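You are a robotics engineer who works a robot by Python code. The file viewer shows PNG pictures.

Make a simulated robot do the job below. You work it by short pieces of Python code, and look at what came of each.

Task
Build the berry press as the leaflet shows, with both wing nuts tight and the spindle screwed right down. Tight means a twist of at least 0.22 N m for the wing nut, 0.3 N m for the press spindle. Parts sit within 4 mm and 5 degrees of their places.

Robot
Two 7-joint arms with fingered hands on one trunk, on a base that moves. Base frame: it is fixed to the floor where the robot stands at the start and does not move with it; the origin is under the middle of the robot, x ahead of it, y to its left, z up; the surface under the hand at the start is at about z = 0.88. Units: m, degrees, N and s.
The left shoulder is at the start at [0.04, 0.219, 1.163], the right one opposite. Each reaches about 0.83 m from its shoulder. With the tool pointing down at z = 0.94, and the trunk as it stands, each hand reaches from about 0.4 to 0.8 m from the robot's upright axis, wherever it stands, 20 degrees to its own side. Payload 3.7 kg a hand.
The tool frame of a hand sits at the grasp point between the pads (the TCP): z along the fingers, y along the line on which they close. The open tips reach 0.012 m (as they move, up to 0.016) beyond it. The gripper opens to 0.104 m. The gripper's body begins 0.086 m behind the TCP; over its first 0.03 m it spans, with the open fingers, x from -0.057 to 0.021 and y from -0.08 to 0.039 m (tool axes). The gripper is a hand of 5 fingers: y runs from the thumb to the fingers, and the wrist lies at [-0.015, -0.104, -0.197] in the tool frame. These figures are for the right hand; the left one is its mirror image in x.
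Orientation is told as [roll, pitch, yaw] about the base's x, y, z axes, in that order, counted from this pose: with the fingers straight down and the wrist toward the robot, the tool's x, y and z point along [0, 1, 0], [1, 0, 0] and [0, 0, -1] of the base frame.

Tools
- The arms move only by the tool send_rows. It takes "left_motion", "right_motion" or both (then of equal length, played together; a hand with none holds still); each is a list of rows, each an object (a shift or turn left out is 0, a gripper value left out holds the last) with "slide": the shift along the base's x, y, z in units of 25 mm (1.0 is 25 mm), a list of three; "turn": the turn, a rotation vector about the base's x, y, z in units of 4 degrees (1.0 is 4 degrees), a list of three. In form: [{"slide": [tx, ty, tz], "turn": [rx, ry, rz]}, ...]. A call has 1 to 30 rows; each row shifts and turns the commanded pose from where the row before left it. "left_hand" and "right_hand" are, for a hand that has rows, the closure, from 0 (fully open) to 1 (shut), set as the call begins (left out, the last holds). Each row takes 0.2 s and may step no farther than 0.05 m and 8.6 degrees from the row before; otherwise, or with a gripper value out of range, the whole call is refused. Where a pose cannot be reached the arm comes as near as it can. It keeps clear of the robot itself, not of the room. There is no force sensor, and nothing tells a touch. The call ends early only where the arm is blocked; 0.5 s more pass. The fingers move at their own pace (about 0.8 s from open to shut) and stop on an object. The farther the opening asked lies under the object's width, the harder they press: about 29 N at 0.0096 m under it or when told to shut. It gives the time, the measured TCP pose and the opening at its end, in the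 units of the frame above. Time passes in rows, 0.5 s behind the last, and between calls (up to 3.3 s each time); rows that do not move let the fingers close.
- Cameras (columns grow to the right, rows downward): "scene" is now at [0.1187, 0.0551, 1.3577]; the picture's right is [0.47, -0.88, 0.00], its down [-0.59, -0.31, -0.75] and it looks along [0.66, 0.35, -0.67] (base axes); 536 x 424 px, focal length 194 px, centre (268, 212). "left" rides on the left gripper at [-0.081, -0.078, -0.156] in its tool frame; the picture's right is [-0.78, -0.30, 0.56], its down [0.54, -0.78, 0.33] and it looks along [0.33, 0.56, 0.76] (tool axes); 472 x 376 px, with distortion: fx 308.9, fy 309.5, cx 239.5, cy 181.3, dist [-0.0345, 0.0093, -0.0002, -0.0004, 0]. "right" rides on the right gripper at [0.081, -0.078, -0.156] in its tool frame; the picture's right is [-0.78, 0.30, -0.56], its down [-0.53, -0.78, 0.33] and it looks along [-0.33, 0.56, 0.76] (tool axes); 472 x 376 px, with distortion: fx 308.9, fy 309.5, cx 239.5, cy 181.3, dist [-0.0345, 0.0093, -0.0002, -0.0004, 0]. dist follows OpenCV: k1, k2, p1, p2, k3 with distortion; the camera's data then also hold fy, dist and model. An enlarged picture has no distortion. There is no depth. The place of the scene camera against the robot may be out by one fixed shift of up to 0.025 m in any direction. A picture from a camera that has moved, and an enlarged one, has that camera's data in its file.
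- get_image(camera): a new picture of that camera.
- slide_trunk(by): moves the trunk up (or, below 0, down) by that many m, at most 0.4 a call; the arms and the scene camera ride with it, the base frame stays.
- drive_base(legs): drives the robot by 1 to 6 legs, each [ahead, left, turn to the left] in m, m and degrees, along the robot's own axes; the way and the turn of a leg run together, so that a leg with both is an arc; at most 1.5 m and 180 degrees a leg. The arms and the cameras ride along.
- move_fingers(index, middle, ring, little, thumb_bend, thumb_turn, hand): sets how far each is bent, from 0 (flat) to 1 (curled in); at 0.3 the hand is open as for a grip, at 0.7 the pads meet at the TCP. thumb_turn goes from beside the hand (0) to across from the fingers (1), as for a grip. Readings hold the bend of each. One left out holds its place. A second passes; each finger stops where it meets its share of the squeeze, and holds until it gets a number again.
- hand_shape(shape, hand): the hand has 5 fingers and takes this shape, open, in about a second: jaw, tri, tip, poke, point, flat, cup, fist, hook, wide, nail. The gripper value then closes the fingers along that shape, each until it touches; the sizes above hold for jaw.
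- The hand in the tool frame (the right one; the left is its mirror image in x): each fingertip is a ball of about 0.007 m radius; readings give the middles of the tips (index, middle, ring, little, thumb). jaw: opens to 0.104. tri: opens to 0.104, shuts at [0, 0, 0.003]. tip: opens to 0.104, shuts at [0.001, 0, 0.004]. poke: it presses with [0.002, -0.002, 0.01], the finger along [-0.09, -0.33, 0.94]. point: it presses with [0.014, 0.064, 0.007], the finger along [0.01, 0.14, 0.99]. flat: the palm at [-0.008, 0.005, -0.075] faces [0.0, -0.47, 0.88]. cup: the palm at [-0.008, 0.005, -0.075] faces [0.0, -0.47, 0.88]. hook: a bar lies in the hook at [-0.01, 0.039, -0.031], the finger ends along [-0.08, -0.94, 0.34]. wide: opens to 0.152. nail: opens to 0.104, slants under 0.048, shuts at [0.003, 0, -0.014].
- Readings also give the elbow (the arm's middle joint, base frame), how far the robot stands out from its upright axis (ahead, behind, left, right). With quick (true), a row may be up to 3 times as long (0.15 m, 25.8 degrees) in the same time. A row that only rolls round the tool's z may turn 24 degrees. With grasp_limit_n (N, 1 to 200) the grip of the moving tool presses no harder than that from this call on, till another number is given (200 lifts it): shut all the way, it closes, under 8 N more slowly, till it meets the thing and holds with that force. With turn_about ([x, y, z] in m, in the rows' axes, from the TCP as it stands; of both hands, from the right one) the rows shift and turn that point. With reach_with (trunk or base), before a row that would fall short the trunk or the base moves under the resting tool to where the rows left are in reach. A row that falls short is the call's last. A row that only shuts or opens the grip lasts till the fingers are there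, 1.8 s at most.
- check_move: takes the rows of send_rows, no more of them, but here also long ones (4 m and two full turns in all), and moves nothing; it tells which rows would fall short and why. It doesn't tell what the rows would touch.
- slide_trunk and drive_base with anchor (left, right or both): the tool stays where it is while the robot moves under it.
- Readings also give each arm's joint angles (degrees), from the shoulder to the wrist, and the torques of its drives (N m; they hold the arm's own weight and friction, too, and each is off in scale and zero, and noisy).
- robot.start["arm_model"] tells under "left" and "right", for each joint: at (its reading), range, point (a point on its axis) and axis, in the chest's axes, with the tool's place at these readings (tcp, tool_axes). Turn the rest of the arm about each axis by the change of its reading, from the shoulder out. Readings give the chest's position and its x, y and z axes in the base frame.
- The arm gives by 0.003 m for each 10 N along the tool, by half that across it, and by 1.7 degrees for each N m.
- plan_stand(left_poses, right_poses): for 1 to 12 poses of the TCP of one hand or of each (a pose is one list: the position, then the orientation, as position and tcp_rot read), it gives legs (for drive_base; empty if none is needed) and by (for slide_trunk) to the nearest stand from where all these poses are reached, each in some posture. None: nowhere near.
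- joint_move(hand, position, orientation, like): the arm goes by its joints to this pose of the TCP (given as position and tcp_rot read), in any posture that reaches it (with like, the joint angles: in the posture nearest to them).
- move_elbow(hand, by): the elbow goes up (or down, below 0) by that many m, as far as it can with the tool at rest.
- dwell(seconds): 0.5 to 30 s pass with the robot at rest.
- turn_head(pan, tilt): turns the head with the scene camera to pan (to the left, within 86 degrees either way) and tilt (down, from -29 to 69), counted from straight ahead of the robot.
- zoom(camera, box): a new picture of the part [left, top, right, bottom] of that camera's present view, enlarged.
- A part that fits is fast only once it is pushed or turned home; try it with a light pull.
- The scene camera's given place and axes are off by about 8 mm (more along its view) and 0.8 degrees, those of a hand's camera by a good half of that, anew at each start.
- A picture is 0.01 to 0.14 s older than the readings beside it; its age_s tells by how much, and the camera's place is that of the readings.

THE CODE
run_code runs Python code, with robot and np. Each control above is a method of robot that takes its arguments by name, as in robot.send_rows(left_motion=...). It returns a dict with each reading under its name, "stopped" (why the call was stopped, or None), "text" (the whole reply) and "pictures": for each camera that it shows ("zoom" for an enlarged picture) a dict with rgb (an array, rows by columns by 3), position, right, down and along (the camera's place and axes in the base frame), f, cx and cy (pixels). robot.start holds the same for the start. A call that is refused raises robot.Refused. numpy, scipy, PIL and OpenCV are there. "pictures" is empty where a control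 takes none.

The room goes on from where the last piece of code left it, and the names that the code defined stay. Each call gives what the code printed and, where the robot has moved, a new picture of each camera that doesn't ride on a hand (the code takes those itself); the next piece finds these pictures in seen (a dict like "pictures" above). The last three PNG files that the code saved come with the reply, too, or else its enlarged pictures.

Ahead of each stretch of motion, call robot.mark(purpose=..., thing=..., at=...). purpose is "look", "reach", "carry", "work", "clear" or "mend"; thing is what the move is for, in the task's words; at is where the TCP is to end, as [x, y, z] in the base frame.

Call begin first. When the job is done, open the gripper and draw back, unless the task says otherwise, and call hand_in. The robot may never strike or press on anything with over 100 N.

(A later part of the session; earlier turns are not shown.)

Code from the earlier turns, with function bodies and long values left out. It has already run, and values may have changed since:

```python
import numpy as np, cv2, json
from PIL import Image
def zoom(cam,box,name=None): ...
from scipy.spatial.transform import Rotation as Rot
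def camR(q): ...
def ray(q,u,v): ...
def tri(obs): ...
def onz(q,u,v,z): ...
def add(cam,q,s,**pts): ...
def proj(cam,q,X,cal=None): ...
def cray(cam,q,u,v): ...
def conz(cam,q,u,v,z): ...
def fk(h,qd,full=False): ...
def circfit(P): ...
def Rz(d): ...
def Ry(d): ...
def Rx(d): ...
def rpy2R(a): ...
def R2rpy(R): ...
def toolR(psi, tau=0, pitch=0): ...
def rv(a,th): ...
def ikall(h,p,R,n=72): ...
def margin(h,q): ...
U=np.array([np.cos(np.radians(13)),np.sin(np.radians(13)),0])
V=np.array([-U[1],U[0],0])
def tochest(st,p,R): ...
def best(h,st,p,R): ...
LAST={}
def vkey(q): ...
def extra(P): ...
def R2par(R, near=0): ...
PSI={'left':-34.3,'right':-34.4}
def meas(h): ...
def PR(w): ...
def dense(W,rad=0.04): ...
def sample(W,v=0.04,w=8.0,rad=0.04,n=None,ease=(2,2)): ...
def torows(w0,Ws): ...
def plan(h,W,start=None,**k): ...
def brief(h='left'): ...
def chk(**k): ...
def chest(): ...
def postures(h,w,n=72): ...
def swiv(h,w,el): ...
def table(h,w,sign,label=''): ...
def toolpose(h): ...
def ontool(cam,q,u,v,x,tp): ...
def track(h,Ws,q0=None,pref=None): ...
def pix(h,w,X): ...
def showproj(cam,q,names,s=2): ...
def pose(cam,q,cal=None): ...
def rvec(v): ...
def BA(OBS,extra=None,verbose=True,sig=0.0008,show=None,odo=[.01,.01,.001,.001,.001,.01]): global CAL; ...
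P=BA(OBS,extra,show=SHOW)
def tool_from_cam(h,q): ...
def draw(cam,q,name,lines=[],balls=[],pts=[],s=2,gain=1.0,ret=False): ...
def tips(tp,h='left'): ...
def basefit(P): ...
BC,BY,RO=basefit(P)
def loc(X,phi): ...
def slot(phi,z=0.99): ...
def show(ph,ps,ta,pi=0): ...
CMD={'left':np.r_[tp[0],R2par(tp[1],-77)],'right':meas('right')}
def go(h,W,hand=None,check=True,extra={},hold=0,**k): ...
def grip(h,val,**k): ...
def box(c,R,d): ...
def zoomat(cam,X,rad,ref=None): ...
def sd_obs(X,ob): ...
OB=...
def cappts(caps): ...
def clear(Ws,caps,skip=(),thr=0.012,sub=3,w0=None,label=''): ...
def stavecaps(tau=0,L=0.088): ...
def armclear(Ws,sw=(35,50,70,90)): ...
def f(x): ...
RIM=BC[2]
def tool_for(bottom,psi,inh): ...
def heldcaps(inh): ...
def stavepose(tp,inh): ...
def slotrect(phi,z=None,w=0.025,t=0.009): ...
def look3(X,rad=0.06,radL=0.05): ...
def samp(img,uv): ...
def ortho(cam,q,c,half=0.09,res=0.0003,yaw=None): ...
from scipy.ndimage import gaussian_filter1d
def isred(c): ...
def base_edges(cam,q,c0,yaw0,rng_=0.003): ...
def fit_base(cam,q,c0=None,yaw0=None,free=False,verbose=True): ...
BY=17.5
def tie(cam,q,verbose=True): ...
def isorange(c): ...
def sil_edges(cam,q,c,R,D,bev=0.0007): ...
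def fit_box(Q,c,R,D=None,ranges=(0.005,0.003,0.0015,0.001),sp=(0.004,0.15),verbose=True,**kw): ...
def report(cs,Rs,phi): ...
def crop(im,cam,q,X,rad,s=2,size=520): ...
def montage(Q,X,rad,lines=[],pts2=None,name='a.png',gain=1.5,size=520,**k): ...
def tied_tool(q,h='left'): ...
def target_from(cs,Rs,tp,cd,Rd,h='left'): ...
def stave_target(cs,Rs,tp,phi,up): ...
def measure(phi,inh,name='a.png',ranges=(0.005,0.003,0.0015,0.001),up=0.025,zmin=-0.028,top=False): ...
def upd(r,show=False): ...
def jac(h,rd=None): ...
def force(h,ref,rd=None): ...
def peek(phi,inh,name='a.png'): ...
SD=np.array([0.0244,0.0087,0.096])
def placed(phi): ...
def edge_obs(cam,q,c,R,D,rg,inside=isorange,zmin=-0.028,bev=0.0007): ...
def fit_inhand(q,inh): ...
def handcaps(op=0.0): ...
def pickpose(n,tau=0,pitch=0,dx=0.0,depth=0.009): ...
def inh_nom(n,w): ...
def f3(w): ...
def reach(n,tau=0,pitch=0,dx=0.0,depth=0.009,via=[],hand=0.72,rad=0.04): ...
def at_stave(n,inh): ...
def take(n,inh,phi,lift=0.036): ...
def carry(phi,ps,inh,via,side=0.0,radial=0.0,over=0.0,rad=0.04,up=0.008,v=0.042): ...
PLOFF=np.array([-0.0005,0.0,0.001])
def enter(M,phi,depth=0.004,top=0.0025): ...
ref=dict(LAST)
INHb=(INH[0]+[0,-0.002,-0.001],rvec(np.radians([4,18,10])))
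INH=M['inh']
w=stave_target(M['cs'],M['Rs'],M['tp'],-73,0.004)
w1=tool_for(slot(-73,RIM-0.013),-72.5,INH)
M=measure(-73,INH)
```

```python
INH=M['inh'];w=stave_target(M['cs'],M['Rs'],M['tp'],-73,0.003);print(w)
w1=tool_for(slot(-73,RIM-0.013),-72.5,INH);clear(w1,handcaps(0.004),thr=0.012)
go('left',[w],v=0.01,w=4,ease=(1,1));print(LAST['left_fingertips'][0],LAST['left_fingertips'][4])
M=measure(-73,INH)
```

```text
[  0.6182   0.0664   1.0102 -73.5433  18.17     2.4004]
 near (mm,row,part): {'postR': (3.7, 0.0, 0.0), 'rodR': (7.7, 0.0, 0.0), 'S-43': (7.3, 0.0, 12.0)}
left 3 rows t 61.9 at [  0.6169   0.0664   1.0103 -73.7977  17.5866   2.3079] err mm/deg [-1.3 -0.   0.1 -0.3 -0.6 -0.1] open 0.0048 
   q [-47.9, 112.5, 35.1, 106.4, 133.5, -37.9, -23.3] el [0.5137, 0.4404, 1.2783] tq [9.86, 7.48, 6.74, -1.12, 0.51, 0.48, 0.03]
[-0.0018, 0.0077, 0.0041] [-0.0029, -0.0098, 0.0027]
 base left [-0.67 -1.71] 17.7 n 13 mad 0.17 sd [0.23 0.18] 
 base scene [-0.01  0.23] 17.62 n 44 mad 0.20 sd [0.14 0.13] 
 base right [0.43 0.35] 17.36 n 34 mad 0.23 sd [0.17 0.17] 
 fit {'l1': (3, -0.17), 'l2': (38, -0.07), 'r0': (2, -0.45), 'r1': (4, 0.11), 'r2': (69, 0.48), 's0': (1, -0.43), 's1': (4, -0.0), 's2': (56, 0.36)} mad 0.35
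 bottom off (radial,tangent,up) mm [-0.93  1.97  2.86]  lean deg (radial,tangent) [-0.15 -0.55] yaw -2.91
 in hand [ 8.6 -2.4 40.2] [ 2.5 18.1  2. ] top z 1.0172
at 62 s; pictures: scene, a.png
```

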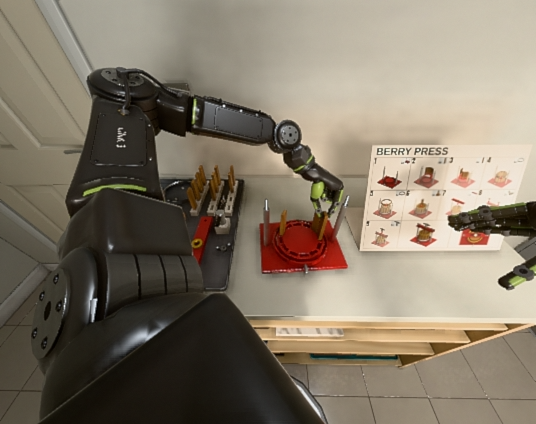

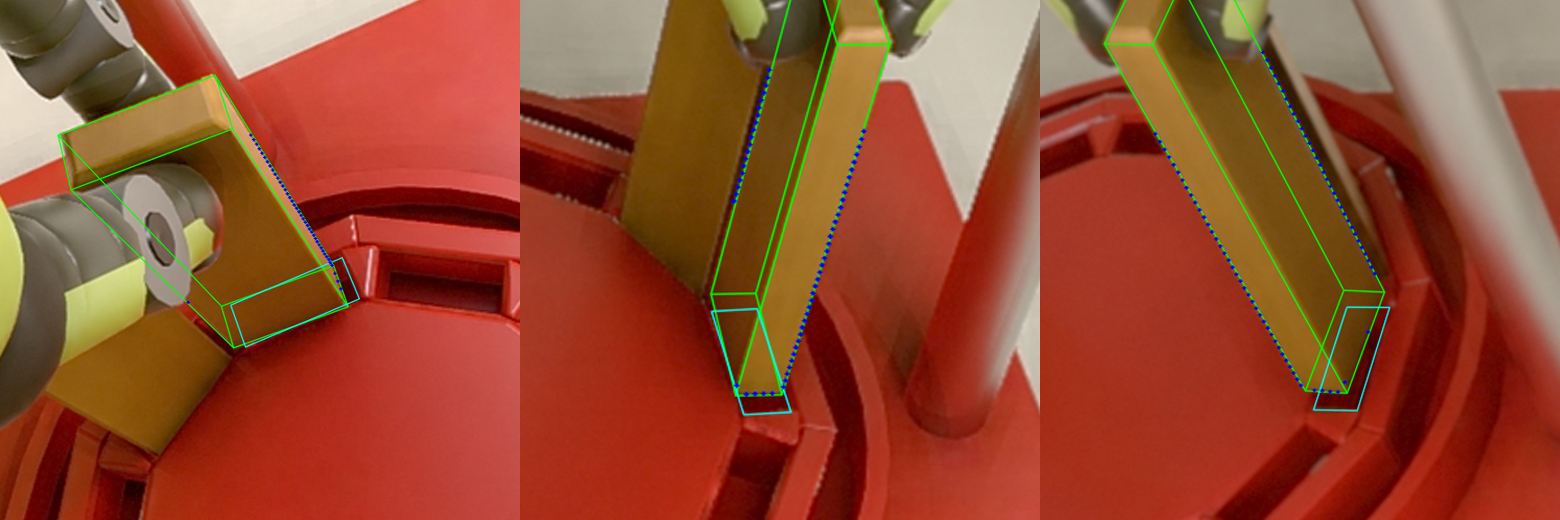

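```python
Q=M['Q'];cs,Rs=M['cs'],M['Rs']
for cam in Q:
    for y in (-1,1):
        X=np.array([cs+Rs@[0,y*0.0043,z] for z in (0.0,0.03,0.042,0.045,0.052,0.056)]);print(cam,y,np.round(samp(Q[cam]['rgb'].astype(float),proj(cam,Q[cam],X))).astype(int).tolist())
def isorange(c):
    r=np.maximum(c[...,0],1);return (c[...,1]/r>0.30)&(c[...,1]/r<0.80)&(c[...,2]/r<0.48)&(c[...,0]>30)&(c[...,1]-c[...,2]>0.16*r)
def isred(c): return (c[...,1]<0.42*c[...,0]+4)&(c[...,2]<0.42*c[...,0]+6)&(c[...,0]>12)&(c[...,1]-c[...,2]<0.15*c[...,0]+1)
edge_obs.__defaults__=(isorange,-0.028,0.0007)
cs,Rs,pts=fit_box(Q,cs,Rs,ranges=(0.002,0.0015,0.001));report(cs,Rs,-73)
montage(Q,slot(-73,RIM+0.012),0.028,lines=box(cs,Rs,SD)+[(slotrect(-73),(0,255,255))],pts2=pts,gain=1.9,size=620)
```

```text
left -1 [[88, 37, 0], [84, 31, 2], [73, 25, 1], [65, 20, 1], [46, 0, 0], [62, 2, 0]]
left 1 [[126, 54, 36], [91, 37, 1], [86, 33, 1], [85, 32, 1], [84, 31, 3], [84, 30, 1]]
scene -1 [[72, 35, 2], [68, 23, 1], [58, 18, 0], [52, 15, 1], [62, 0, 0], [74, 4, 0]]
scene 1 [[133, 81, 18], [127, 74, 13], [120, 69, 9], [119, 69, 8], [120, 69, 9], [115, 64, 7]]
right -1 [[87, 49, 6], [82, 43, 3], [76, 38, 2], [74, 36, 1], [71, 36, 1], [68, 32, 0]]
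right 1 [[80, 44, 6], [71, 34, 3], [61, 28, 1], [55, 25, 0], [38, 0, 0], [95, 6, 1]]
 fit {'l0': (2, -0.99), 'l1': (4, -0.31), 'l2': (56, -0.1), 'r0': (4, 0.5), 'r1': (4, 0.01), 'r2': (38, 0.24), 's0': (1, -0.21), 's1': (4, -0.11), 's2': (37, 0.15)} mad 0.15
 bottom off (radial,tangent,up) mm [-1.65  1.81  2.97]  lean deg (radial,tangent) [-0.12 -0.76] yaw 1.13
at 62 s; pictures: a.png
```

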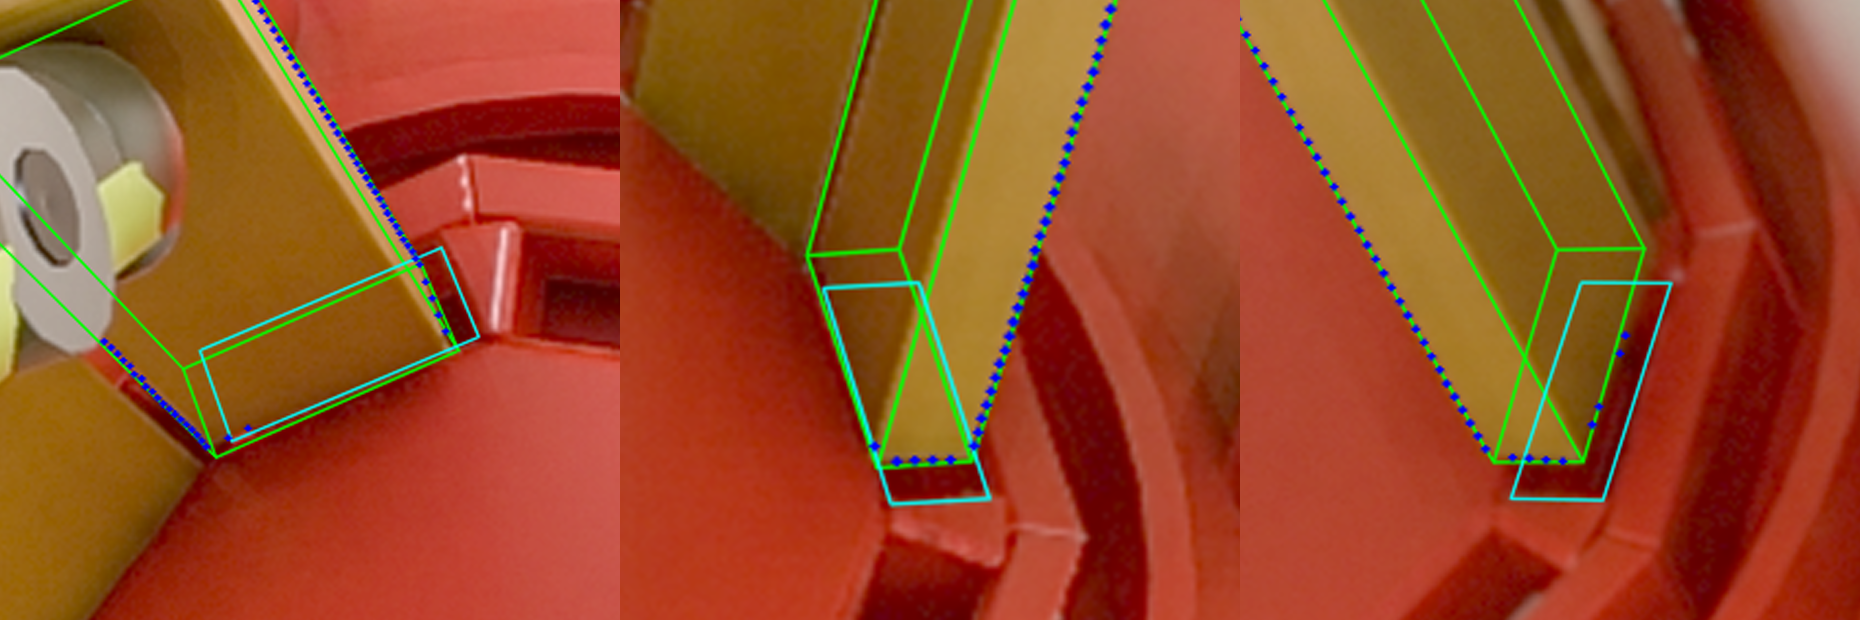

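```python
from scipy.spatial import ConvexHull
def stave_verts(L=0.0975,w=0.0122,t=0.0045,tb=0.0009,tl=0.006,tt=0.001,tz=0.0015,b=0.0005):
    Vv=[];zt=-0.048
    for z,ins in ((zt,tt),(zt+tz,0),(zt+L-tl,0),(zt+L,tb)):
        for sx in(-1,1):
            for sy in(-1,1):
                Vv+= [(sx*(w-ins-b),sy*(t-ins),z),(sx*(w-ins),sy*(t-ins-b),z)]
    return np.array(Vv)
SV=stave_verts()
def sil_samples(cam,q,c,R,Vv,step=0.0015):
    pc=pose(cam,q)[0];l=R.T@(pc-c);uv=proj(cam,{**q,'dist':None},c+Vv@R.T);h=ConvexHull(uv).vertices;out=[];cen=Vv.mean(0)
    for a,b in zip(h,np.roll(h,-1)):
        A,B=Vv[a],Vv[b];Ln=np.linalg.norm(B-A)
        if Ln<0.004: continue
        e=(B-A)/Ln
        for s in np.arange(0.001,Ln-0.0009,step):
            x=A+e*s;nn=np.cross(e,x-l);nn/=np.linalg.norm(nn)
            if nn@(x-cen)<0: nn=-nn
            out.append((x,nn,int(np.argmax(np.abs(e)))+(3 if x[2]<-0.046 else 0)))
    return np.array([o[0] for o in out]),np.array([o[1] for o in out]),np.array([o[2] for o in out])
def edge_obs(cam,q,c,R,D,rg,zmin=-0.028,Vv=None,zfloor=None,**k):
    X,N,ax=sil_samples(cam,q,c,R,SV if Vv is None else Vv)
    k=(X[:,2]>zmin)|(cam=='left')
    if zfloor is not None: k&=(c+X@R.T)[:,2]>zfloor
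    X,N,ax=X[k],N[k],ax[k]
    img=q['rgb'].astype(float);d=np.arange(-rg-.0012,rg+.00121,0.0001)
    Y=c+(X[:,None]+d[None,:,None]*N[:,None])@R.T
    C=samp(img,proj(cam,q,Y.reshape(-1,3))).reshape(len(X),len(d),3);out=[]
    for i in range(len(X)):
        if not np.isfinite(C[i]).all(): continue
        F=np.c_[0.35*C[i,:,0],C[i,:,1],C[i,:,2]];F=F/(gaussian_filter1d(C[i].sum(1),8)[:,None]+60)*200
        g=np.linalg.norm(gaussian_filter1d(F,2.5,axis=0,order=1),axis=1);bestj=None;bs=0
        for j in range(12,len(d)-12):
            if g[j]>=g[j-1] and g[j]>g[j+1] and g[j]>1.0:
                ci,co=C[i,j-10:j-6].mean(0),C[i,j+7:j+11].mean(0)
                if not isorange(ci) or isorange(co): continue
                grey=co[2]>0.55*co[0] and co[2]>0.7*co[1]
                if not (isred(co) or (grey and (co.min()>70 or X[i,2]>0.0 or (cam=='left' and X[i,1]>0)))): continue
                sc=g[j]*np.exp(-(d[j]/rg)**2)
                if sc>bs: bs,bestj=sc,j
        if bestj is not None:
            j=bestj;G=C[i]*[0.35,1,1];ci,co=G[j-10:j-6].mean(0),G[j+7:j+11].mean(0)
            u=(G[j-8:j+9]-ci)@(co-ci)/((co-ci)@(co-ci));dd=d[j]+(0.5-np.clip(u,0,1).mean())*17*0.0001
            out.append((X[i],N[i],ax[i],proj(cam,q,c+R@(X[i]+dd*N[i]))[0]))
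    return out
for c0,R0_ in ((M['cs'],M['Rs']),(cs,Rs)):
    c1,R1,pts=fit_box(Q,c0,R0_,ranges=(0.002,0.0015,0.001));report(c1,R1,-73)
montage(Q,slot(-73,RIM+0.04),0.05,lines=box(c1,R1,SD)+[(slotrect(-73),(0,255,255))],pts2=pts,gain=1.9,size=620)
```

```text
fit {'l0': (6, -0.06), 'l1': (5, -0.02), 'l2': (86, -0.11), 'l3': (6, 0.63), 'l4': (5, -0.05), 'r0': (14, 0.25), 'r1': (3, -0.1), 'r2': (52, 0.24), 's0': (3, -0.37), 's1': (3, -0.32), 's2': (52, 0.14)} mad 0.16
 bottom off (radial,tangent,up) mm [-1.41  1.78  3.27]  lean deg (radial,tangent) [-0.   -0.48] yaw -1.09
 fit {'l0': (6, -0.06), 'l1': (5, -0.04), 'l2': (87, -0.11), 'l3': (6, 0.61), 'l4': (5, 0.07), 'r0': (14, 0.28), 'r1': (3, -0.12), 'r2': (51, 0.23), 's0': (3, -0.32), 's1': (3, -0.32), 's2': (52, 0.13)} mad 0.15
 bottom off (radial,tangent,up) mm [-1.43  1.77  3.31]  lean deg (radial,tangent) [-0.   -0.47] yaw -0.98
at 62 s; pictures: a.png
```

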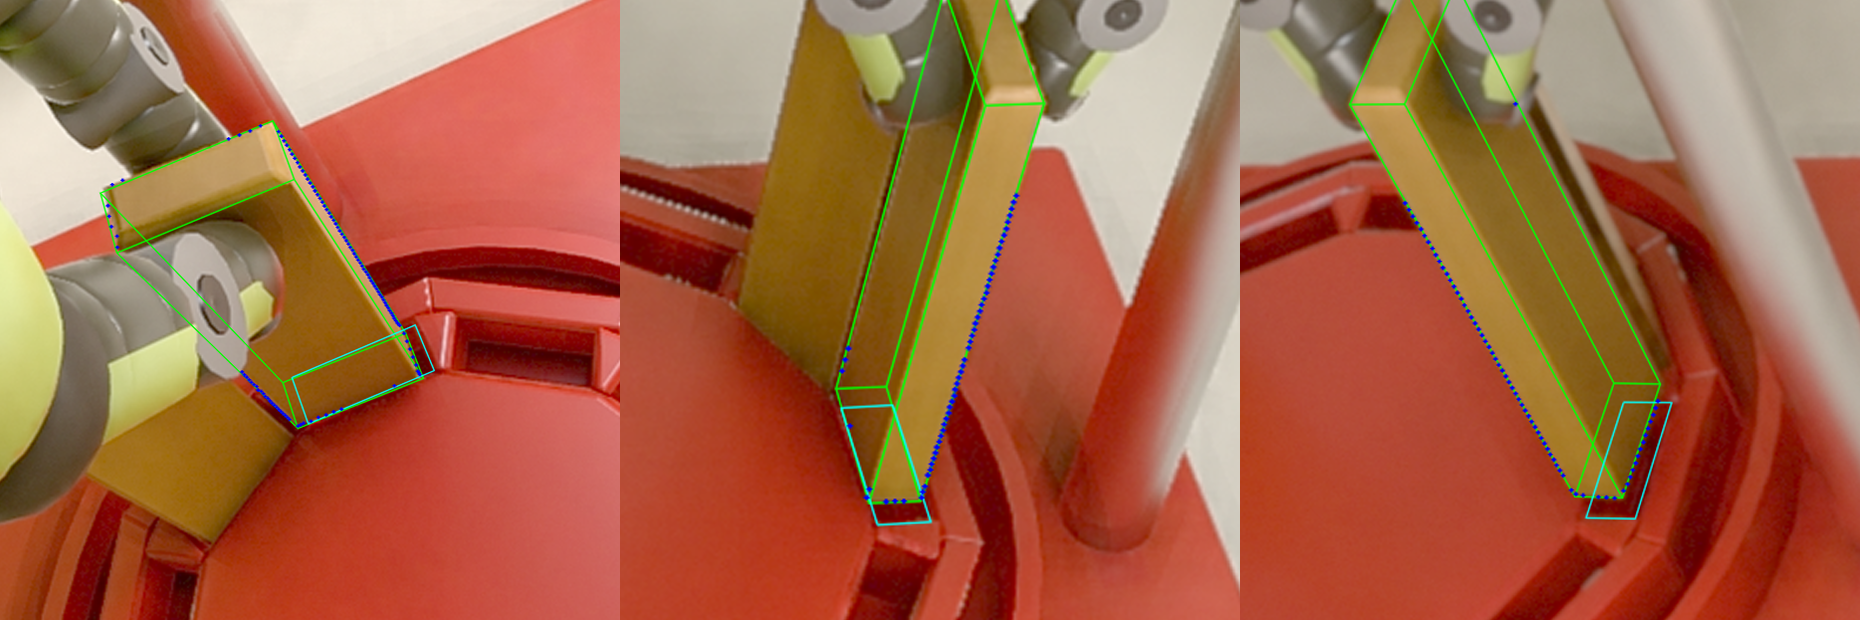

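```python
M['cs'],M['Rs']=c1,R1;tp=M['tp'];M['inh']=INH=(tp[1].T@(c1-tp[0]),tp[1].T@R1)
robot.mark(purpose='carry',thing='stave',at=f3(slot(-73,0.993)))
def enter(M,phi,depth=0.004,top=0.003):
    w=stave_target(M['cs'],M['Rs'],M['tp'],phi,top);print(np.round(w-CMD['left'],4))
    w0=CMD['left'].copy();n=max(1,int(np.ceil(max(np.linalg.norm((w-w0)[:3])/0.005,np.abs(w-w0)[3:].max()/4))))
    Ws=[w0+(w-w0)*(i+1)/n for i in range(n)]+[w-[0,0,dz,0,0,0] for dz in (0.001,(top+depth+0.001)/2,top+depth)]
    ref=dict(LAST);r=upd(robot.send_rows(left_motion=torows(w0,Ws)));CMD['left']=Ws[-1];PSI['left']=Ws[-1][3]
    F=force('left',ref);print('t',LAST['clock'],'F',np.round(F,1),'err',np.round((meas('left')-CMD['left'])*[1e3,1e3,1e3,1,1,1],1))
    return peek(phi,M['inh'])
ref=dict(LAST);Q=enter(M,-73,0.003)
```

```text
[-0.0006 -0.0016 -0.0003  0.9818  0.4674  0.0073]
t 62.9 F [ 0.5 -1.  -1.7] err [-1.8 -1.  -1.8 -0.2 -0.5 -0.2]
 bottom off (radial,tangent,up) mm [ 0.68 -1.26 -3.01]  lean deg (radial,tangent) [0.11 0.12] yaw -0.04
at 63 s; pictures: scene, a.png
```

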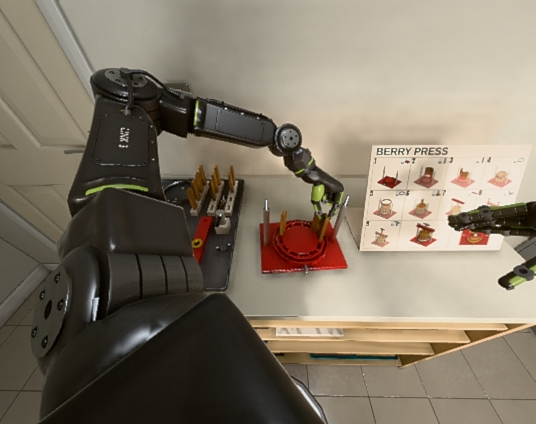

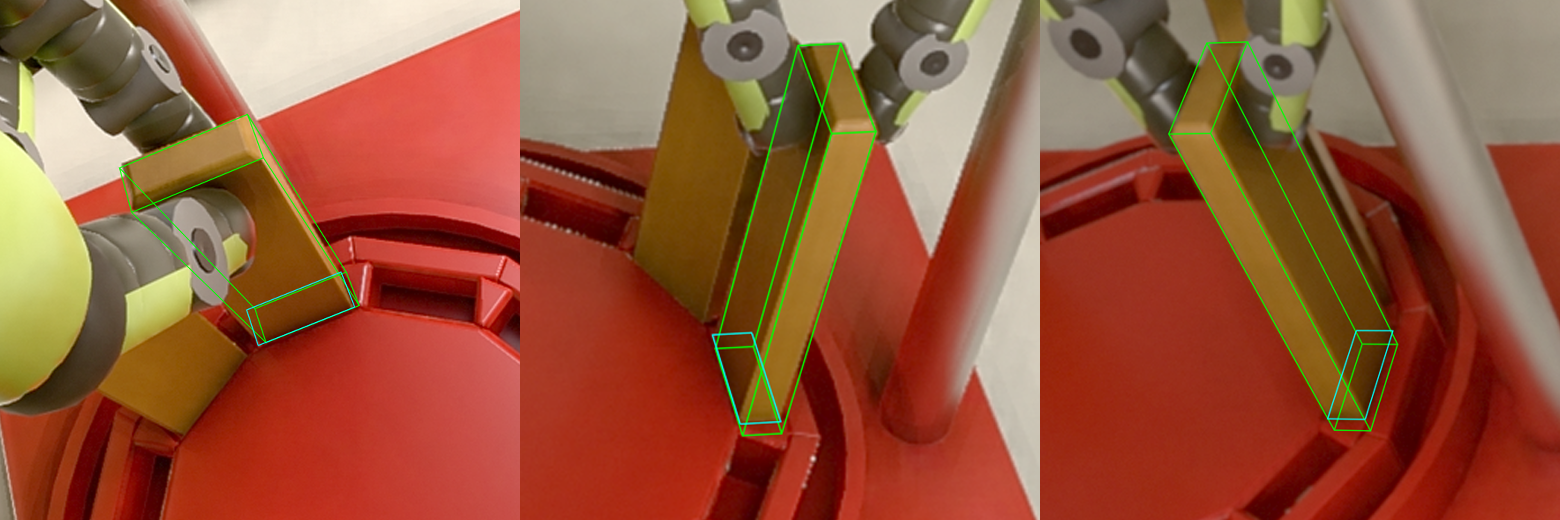

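```python
def seat(phi,inh,Q,over=0.0015):
    tp=tied_tool(Q['left']);cs,Rs=stavepose(tp,inh);b=cs+Rs[:,2]*SD[2]/2;d=slot(phi,RIM-0.0132-over)-b;d[:2]*=0.6
    ref=dict(LAST);go('left',[CMD['left']+np.r_[d,0,0,0]],v=0.006,ease=(0,1));print('F',np.round(force('left',ref),1))
def release(phi,hand=0.80,lift=0.035,lat=(0,0)):
    placed(phi);robot.mark(purpose='clear',thing='stave',at=f3(CMD['left']+[lat[0],lat[1],lift,0,0,0]))
    grip('left',hand)
def survey(name='a.png'):
    Q={c:zoomat(c,BC+[0,0,0.04],0.09) for c in ('scene','right')}
    for c in Q: tie(c,Q[c])
    montage(Q,BC+[0,0,0.04],0.085,lines=sum([box(*OB[k][1:]) for k in OB if k[0]=='S'],[]),size=700,name=name);return Q
seat(-73,INH,Q);Q=peek(-73,INH,'b.png')
release(-73,0.82)
w0=CMD['left'].copy();W=[w0+[0.003,0.002,0.03,0,0,0],w0+[0.02,0.05,0.055,0,-3,0]]
rows,Ws=plan('left',W,start=w0,v=0.025,rad=0.015);clear(Ws,handcaps(0.006),w0=w0)
go('left',W,v=0.025,rad=0.015,ease=(1,0));Q=survey()
```

```text
left 3 rows t 63.8 at [  0.6168   0.0635   0.993  -72.756   18.1848   2.421 ] err mm/deg [-1.4 -1.9  0.9 -0.2 -0.5  0. ] open 0.0053 
   q [-51.0, 113.0, 35.2, 106.2, 133.9, -35.0, -24.1] el [0.5187, 0.4347, 1.2759] tq [8.8, 6.88, 5.33, -0.68, 0.19, 0.43, -0.08]
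F [-0.1  0.1 -2.5]
 bottom off (radial,tangent,up) mm [  1.74   0.23 -15.42]  lean deg (radial,tangent) [-0.1   0.16] yaw 0.01
t 65.3 open 0.0168 tips [[0.0002, 0.0153, 0.0037], [0.0091, -0.0037, -0.0479], [0.0248, -0.0073, -0.0576], [0.0363, -0.0077, -0.0623], [-0.0003, -0.018, 0.0032]] err [-1.  -0.4 -0.4 -0.2 -0.5  0. ]
 near (mm,row,part): {'postR': (3.0, 0.0, 0.0), 'rodR': (7.0, 0.0, 0.0), 'S-43': (8.6, 1.7, 12.0), 'S-73': (2.8, 1.3, 2.0)}
left 4 rows t 66.6 at [  0.6363   0.1149   1.0476 -72.5822  15.4893   2.1792] err mm/deg [-1.9 -0.5  0.5 -0.  -0.1 -0.2] open 0.0169 
   q [-37.2, 104.7, 33.4, 104.7, 129.0, -49.9, -22.5] el [0.4876, 0.4759, 1.2638] tq [8.3, 9.27, 6.6, -1.0, 0.58, 0.65, 0.05]
 base scene [ 0.02 -0.03] 17.62 n 37 mad 0.24 sd [0.16 0.14] 
 base right [0.53 0.12] 17.37 n 30 mad 0.20 sd [0.19 0.23]
at 67 s; pictures: scene, b.png, a.png
```

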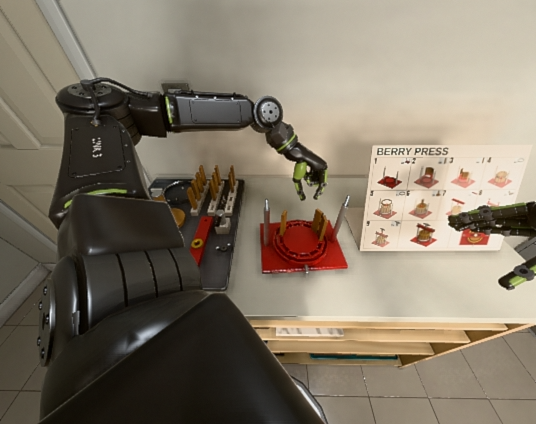

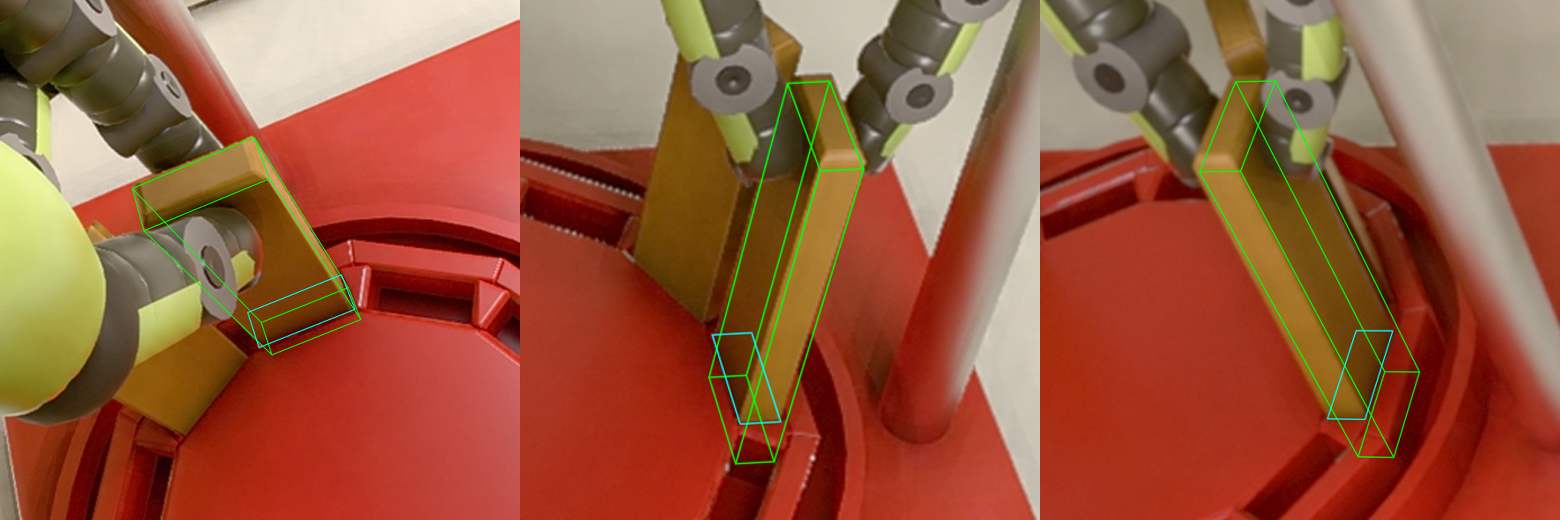

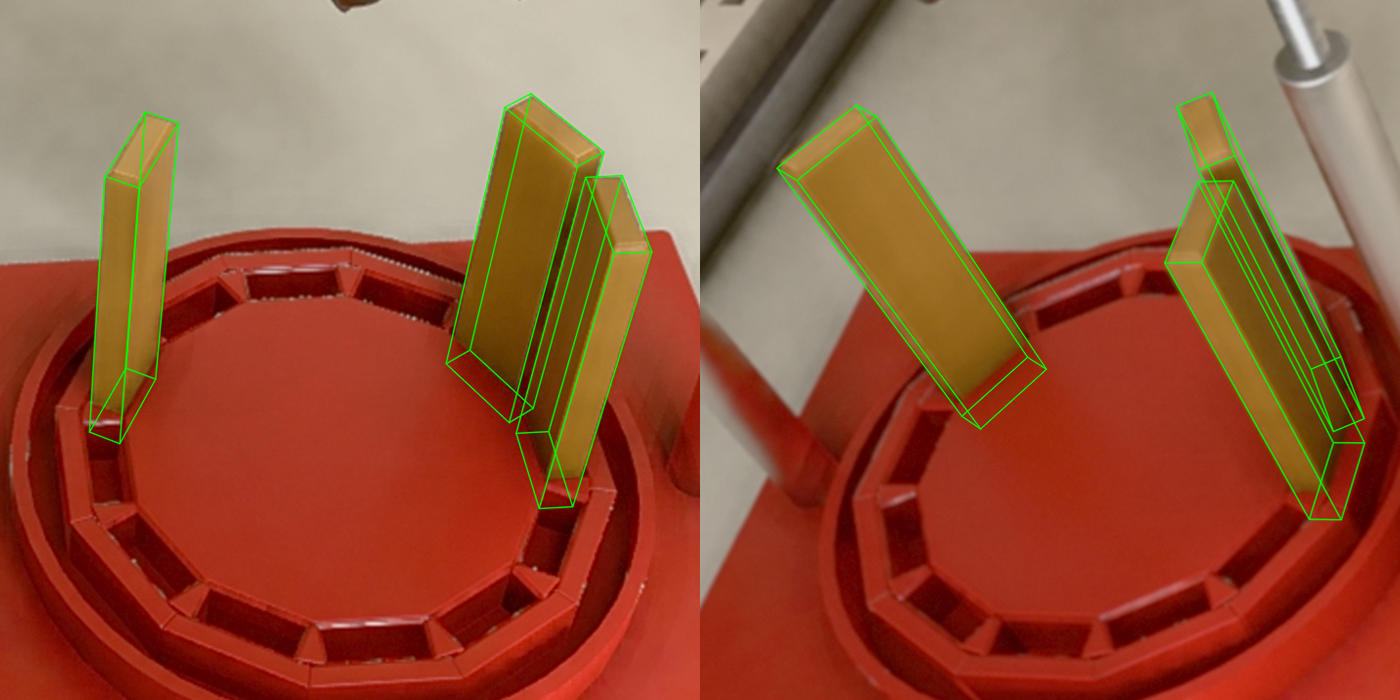

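```python
def at_stave(n,inh):
    q=zoom('left',[190,160,360,320]);tp=tool_from_cam('left',q)
    c0=P[n]-[0,0,0.048]
    cs,Rs,pts=fit_box({'left':q},c0,toolR(-77),ranges=(0.004,0.002,0.001),sp=(0.0015,0.002),zfloor=0.91,verbose=True)
    o=pose('left',q)[0];top=cs+[0,0,0.048];d=(top-o)/(top-o)[2];top=top+d*(P[n][2]-top[2])
    want=tp[0]+tp[1]@(inh[0]-inh[1][:,2]*SD[2]/2);e=top-want
    print(' stave top minus wanted (u,v,z) mm',np.round([e@U*1e3,e@V*1e3,e[2]*1e3],1))
    im=draw('left',q,None,lines=box(cs,Rs,SD),balls=[tips(tp)[i] for i in (0,4)],gain=1.4,ret=True);Image.fromarray(im).resize((566,451)).save('b.png');return inh,e
PICKOFF=np.array([0.0003,0.0005,0.0005])
INH,e=reach('C2',via=[np.r_[0.70,0.25,1.06,-75,6,1]])
```

```text
reach near (mm,row,part): {}
own near (mm,row,part): {}
left 11 rows t 69.6 at [  0.7799   0.4043   0.9763 -77.1     -0.6     -0.    ] err mm/deg [-1.4 -1.4 -0.3 -0.1 -0.6 -0. ] open 0.0261 
   q [-43.7, 97.9, 25.2, 53.1, 143.8, -72.5, -86.7] el [0.4764, 0.4926, 1.227] tq [7.32, 11.97, 5.23, -1.19, 0.71, 0.05, 0.06]
 fit {'l2': (48, 0.01), 'l3': (15, -0.01), 'l4': (5, -0.0)} mad 0.08
 stave top minus wanted (u,v,z) mm [-1.   0.8  1.4]
at 70 s; pictures: scene, b.png
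```

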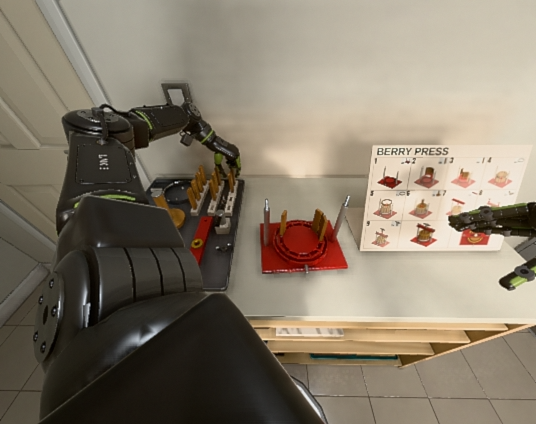

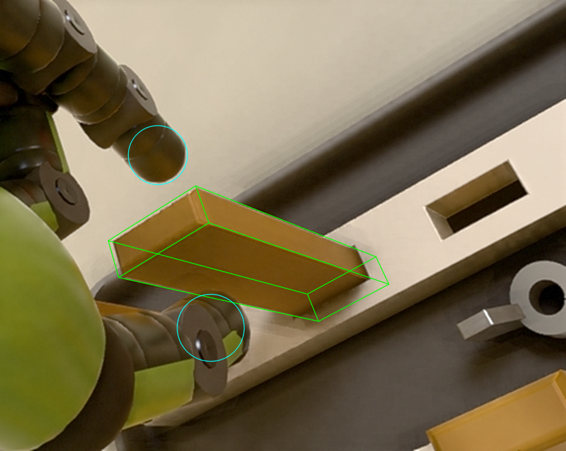

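```python
def carry(n,phi,ps,inh,e,via,side=0.0,radial=0.0,over=0.0,rad=0.04,up=0.007,v=0.042,lift=0.045,dry=False):
    inh=(inh[0]+PR(CMD['left'])[1].T@np.array([(e@U)*U[0],(e@U)*U[1],e[2]]),inh[1])
    off=Rz(phi+BY-17)@[radial,side,0]
    w1=tool_for(slot(phi,RIM+up)+off+PLOFF,ps+BY-17,inh);w0=CMD['left'].copy()
    W=[np.array(x,float) for x in via]+([w1+[0,0,over,0,0,0]] if over else [])+[w1]
    rads=[0.02]+(list(rad) if hasattr(rad,'__len__') else [rad]*(len(W)-1))
    pre=np.array([w0+[0,0,dz,0,0,0] for dz in (0.004,0.012,0.024)])
    Ws=np.vstack([pre,sample([pre[-1],w0+[0,0,lift,0,0,0]]+W,rad=rads,v=v,ease=(1,3))]);rows=torows(w0,Ws)
    o=clear(Ws,handcaps(),w0=w0,thr=0.012,label='hand',skip=[n]);o2=clear(Ws[2:],heldcaps(inh),thr=0.008,label='stave',skip=[n])
    assert all(x[0]>3.5 for x in o.values()) and all(x[0]>2.5 for k,x in o2.items()),'tight'
    t=chk(left_motion=rows[:30]);assert t.startswith('every'),t
    if dry: print(len(rows));return
    grip('left',1.0,grasp_limit_n=7);del OB[n]
    robot.mark(purpose='carry',thing='stave',at=f3(w1-[0,0,up+0.013,0,0,0]))
    for i in range(0,len(rows),30):
        r=upd(robot.send_rows(left_motion=rows[i:i+30]));assert not r['stopped'],r['text']
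    CMD['left']=Ws[-1];PSI['left']=Ws[-1][3]
    print(len(rows),'rows t',LAST['clock'],'err',np.round((meas('left')-CMD['left'])*[1e3,1e3,1e3,1,1,1],1),LAST['left_joint angles'],LAST['left_elbow'],LAST['left_fingertips'][0],LAST['left_fingertips'][4])
    return measure(phi,inh,ranges=(0.007,0.005,0.003,0.0015,0.001))
M=carry('C2',-13,-13,INH,e,[[0.76,0.30,1.03,-62,0,0],[0.70,0.11,1.025,-16,0,0]],side=0.002,radial=0.002,rad=[0.06,0.03])
```

```text
hand near (mm,row,part): {}
stave near (mm,row,part): {'S-43': (7.9, 12.0, 0.0)}
t 71.1 open 0.0001 tips [[-0.0024, 0.0051, 0.004], [0.0083, -0.004, -0.0511], [0.025, -0.0064, -0.0591], [0.0362, -0.008, -0.0659], [-0.0007, -0.0147, 0.0032]] err [-1.9 -1.8 -0.  -0.1 -0.5 -0. ]
15 rows t 75.2 err [-2.2  0.1 -1.1 -0.3 -0.4 -0.6] [-41.0, 119.2, 32.8, 125.2, 61.8, -62.6, 89.5] [0.5109, 0.4177, 1.3135] [-0.0024, 0.0051, 0.004] [-0.0016, -0.014, 0.0031]
 base left [-1.45 -0.29] 17.42 n 8 mad 0.09 sd [0.34 0.42] 
 base scene [0.   0.26] 17.63 n 36 mad 0.18 sd [0.15 0.14] 
 base right [0.52 0.44] 17.46 n 26 mad 0.21 sd [0.18 0.2 ] 
 fit {'l0': (4, 0.46), 'l1': (2, 0.03), 'l2': (39, 0.35), 'l3': (12, -0.06), 'l4': (3, 0.5), 'r2': (66, 0.04), 's0': (10, 0.09), 's1': (5, 0.13), 's2': (89, 0.33)} mad 0.32
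 bottom off (radial,tangent,up) mm [-1.03  3.39  4.44]  lean deg (radial,tangent) [1.96 0.52] yaw 10.05
 in hand [-1.1 -2.8 41.2] [  1.6  -0.7 -10.3] top z 1.0187
at 75 s; pictures: scene, a.png
```

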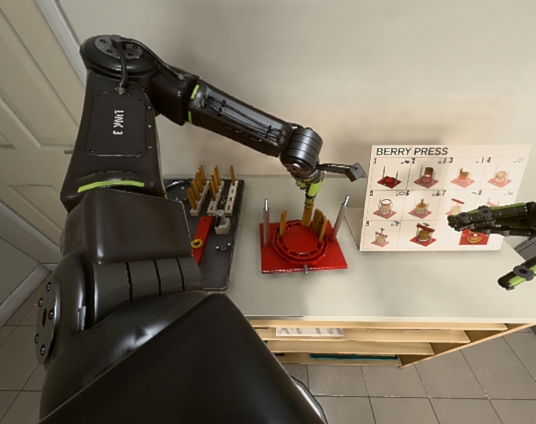

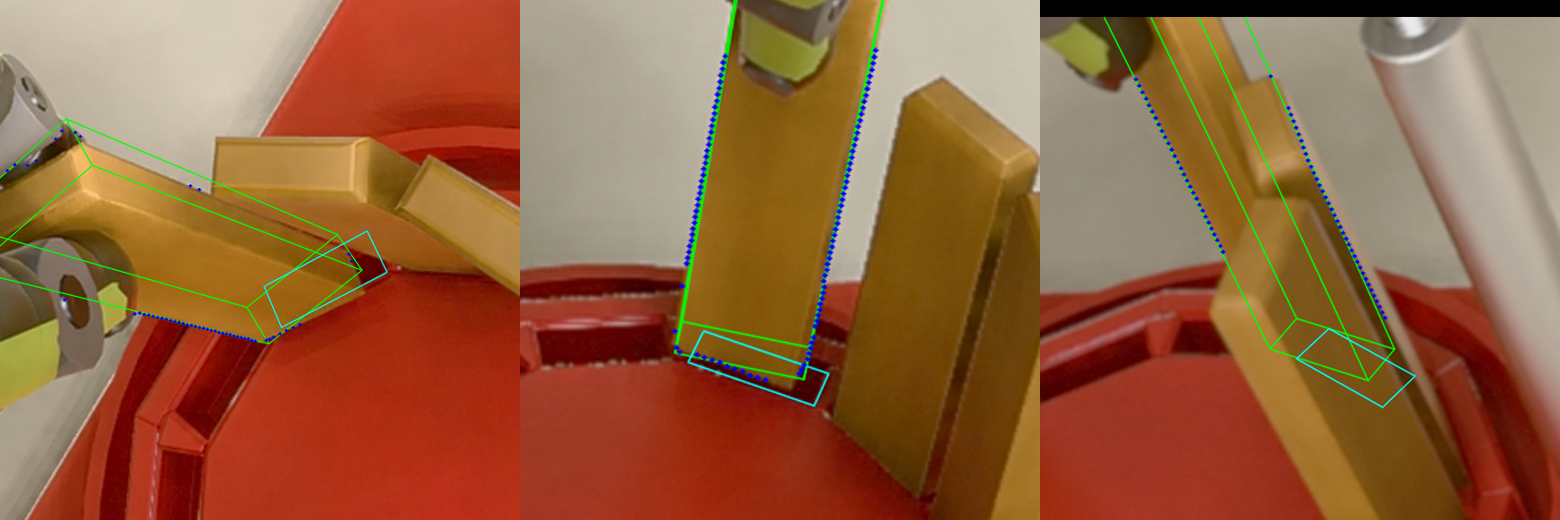

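```python
def occl(cam,q,Y,grow=0.0015):
    """per point: 1 if a standing stave or post hides it, 2 if one lies behind it"""
    pc=pose(cam,q)[0];D=Y-pc;out=np.zeros(len(Y),int)
    obs=[v for k,v in OB.items() if k[0] in 'SABC' and v[0]=='box']+[('box',np.r_[P[k][:2],0.97],np.eye(3),np.array([.014,.014,.155])) for k in('shL','shR')]
    for ob in obs:
        _,c,R,d=ob;h=np.array(d)/2+grow;o=R.T@(pc-c);dd=D@R
        with np.errstate(divide='ignore'): t1=(-h-o)/dd;t2=(h-o)/dd
        tn=np.minimum(t1,t2).max(1);tf=np.maximum(t1,t2).min(1);hit=tn<tf
        out[hit&((tn+tf)/2<1)]=1;out[hit&((tn+tf)/2>=1)&(out==0)]=2
    return out
def edge_obs(cam,q,c,R,D,rg,zmin=-0.028,Vv=None,zfloor=None,mask=True,**k):
    X,N,ax=sil_samples(cam,q,c,R,SV if Vv is None else Vv)
    k=(X[:,2]>zmin)|(cam=='left')
    if zfloor is not None: k&=(c+X@R.T)[:,2]>zfloor
    oc=occl(cam,q,c+X@R.T,0.0015+rg/2) if mask else np.zeros(len(X),int)
    k&=(oc==0)|((oc==2)&(rg<=0.0016))
    X,N,ax,oc=X[k],N[k],ax[k],oc[k]
    if len(X)==0: return []
    img=q['rgb'].astype(float);d=np.arange(-rg-.0012,rg+.00121,0.0001)
    Y=c+(X[:,None]+d[None,:,None]*N[:,None])@R.T
    C=samp(img,proj(cam,q,Y.reshape(-1,3))).reshape(len(X),len(d),3);out=[]
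    for i in range(len(X)):
        if not np.isfinite(C[i]).all(): continue
        F=np.c_[0.35*C[i,:,0],C[i,:,1],C[i,:,2]];F=F/(gaussian_filter1d(C[i].sum(1),8)[:,None]+60)*200
        g=np.linalg.norm(gaussian_filter1d(F,2.5,axis=0,order=1),axis=1);bestj=None;bs=0
        for j in range(12,len(d)-12):
            if g[j]>=g[j-1] and g[j]>g[j+1] and g[j]>1.0:
                ci,co=C[i,j-10:j-6].mean(0),C[i,j+7:j+11].mean(0)
                if not isorange(ci): continue
                grey=co[2]>0.55*co[0] and co[2]>0.7*co[1]
                if isorange(co):
                    if not (oc[i]==2 and rg<=0.0011 and g[j]>1.5): continue
                elif not (isred(co) or (grey and (co.min()>70 or X[i,2]>0.0))): continue
                sc=g[j]*np.exp(-(d[j]/rg)**2)
                if sc>bs: bs,bestj=sc,j
        if bestj is not None:
            j=bestj;G=C[i]*[0.35,1,1];ci,co=G[j-10:j-6].mean(0),G[j+7:j+11].mean(0)
            u=(G[j-8:j+9]-ci)@(co-ci)/((co-ci)@(co-ci));dd=d[j]+(0.5-np.clip(u,0,1).mean())*17*0.0001
            if isorange(C[i,j+7:j+11].mean(0)): dd=d[j]
            out.append((X[i],N[i],ax[i],proj(cam,q,c+R@(X[i]+dd*N[i]))[0]))
    return out
def refit(M,phi,inh,name='a.png',ranges=(0.005,0.003,0.0015,0.001,0.001),sp=(0.002,0.08)):
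    Q=M['Q'];tp=M['tp'];cs,Rs=stavepose(tp,inh)
    cs,Rs,pts=fit_box(Q,cs,Rs,ranges=ranges,sp=sp);rep=report(cs,Rs,phi)
    inh=(tp[1].T@(cs-tp[0]),tp[1].T@Rs);print(' in hand',np.round(inh[0]*1000,1),np.round(np.degrees(Rot.from_matrix(inh[1]).as_rotvec()),1),'top z %.4f'%(cs-Rs[:,2]*SD[2]/2)[2])
    montage(Q,slot(phi,RIM+0.045),0.052,lines=box(cs,Rs,SD)+[(slotrect(phi),(0,255,255))],pts2=pts,name=name,gain=1.7,size=580)
    return dict(Q=Q,tp=tp,cs=cs,Rs=Rs,inh=inh,rep=rep)
def measure(phi,inh,name='a.png',**k):
    Q={c:zoomat(c,(slot(phi,RIM+0.06)+BC)/2 if c!='left' else slot(phi,RIM+0.03),0.085 if c!='left' else 0.065) for c in ('left','scene','right')}
    for c in Q:
        if c=='left':
            qq=zoomat(c,BC,0.09)
            if not tie(c,qq): tie(c,Q[c])
        else: tie(c,Q[c])
    return refit(dict(Q=Q,tp=tied_tool(Q['left'])),phi,inh,name,**k)
M=measure(-13,(np.array([-0.001,-0.004,0.040]),np.eye(3)))
```

```text
base left [-1.26 -0.59] 17.66 n 18 mad 0.11 sd [0.18 0.17] 
 base scene [0.05 0.3 ] 17.62 n 36 mad 0.20 sd [0.15 0.15] 
 base right [0.55 0.48] 17.41 n 29 mad 0.16 sd [0.18 0.2 ] 
 fit {'l0': (14, 0.15), 'l1': (3, 0.06), 'l2': (53, 0.02), 'l3': (6, -0.32), 'l4': (3, 0.08), 'r2': (20, -0.58), 's0': (14, -0.2), 's1': (3, 0.25), 's2': (94, -0.24)} mad 0.20
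 bottom off (radial,tangent,up) mm [-3.62  3.24  6.63]  lean deg (radial,tangent) [2.06 0.21] yaw -2.17
 in hand [-1.7 -5.1 39.1] [ 1.6 -0.6  1.9] top z 1.0209
at 75 s; pictures: a.png
```

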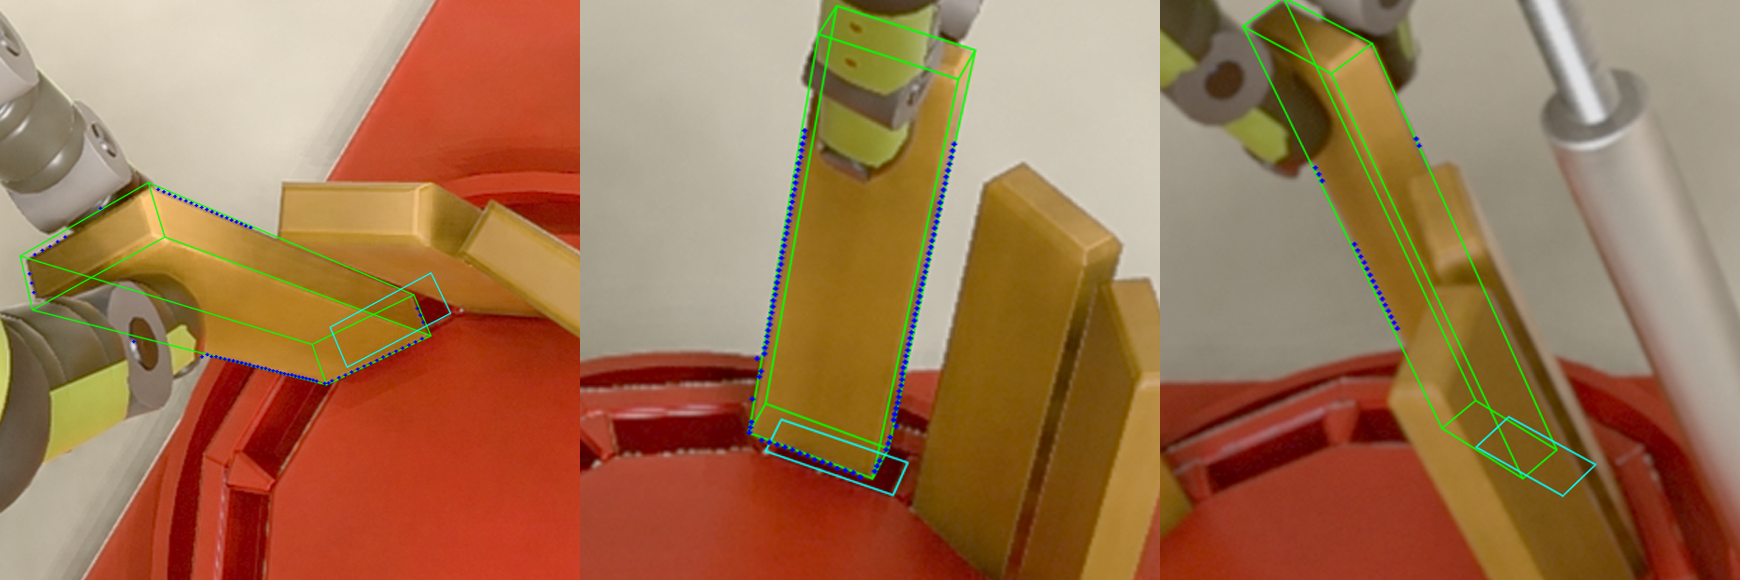

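```python
def refine(M,phi,up=0.0035):
    w=stave_target(M['cs'],M['Rs'],M['tp'],phi,up);print(np.round(w-CMD['left'],4))
    go('left',[w],v=0.006,w=4,ease=(0,1),check=False)
    return measure(phi,M['inh'],ranges=(0.003,0.0015,0.001,0.001))
M=refine(M,-13)
```

```text
[-0.0003 -0.0034 -0.0029  2.1648 -0.2119  2.061 ]
left 2 rows t 75.9 at [  0.6546   0.1051   1.0077 -10.3867  -0.3998   1.9   ] err mm/deg [-2.3 -1.7 -1.3 -0.1 -0.2 -0.2] open 0.0001 
   q [-42.6, 120.7, 33.2, 126.7, 57.6, -64.6, 96.2] el [0.5153, 0.4126, 1.3171] tq [9.75, 6.35, 5.1, -0.97, -0.79, -0.1, 0.04]
 base left [-1.13 -0.42] 17.67 n 18 mad 0.10 sd [0.2  0.19] 
 base scene [-0.13  0.2 ] 17.6 n 36 mad 0.21 sd [0.16 0.15] 
 base right [0.47 0.56] 17.46 n 28 mad 0.19 sd [0.18 0.21] 
 fit {'l0': (13, 0.07), 'l2': (48, 0.01), 'l3': (6, -0.25), 'l4': (3, 0.11), 'r2': (12, -0.58), 's0': (14, -0.06), 's2': (46, -0.02)} mad 0.08
 bottom off (radial,tangent,up) mm [ 0.7  -0.63  3.97]  lean deg (radial,tangent) [-0.39  0.07] yaw -0.20
 in hand [-2.1 -5.5 38.4] [ 1.5 -0.5  2.3] top z 1.0183
at 76 s; pictures: scene, a.png
```

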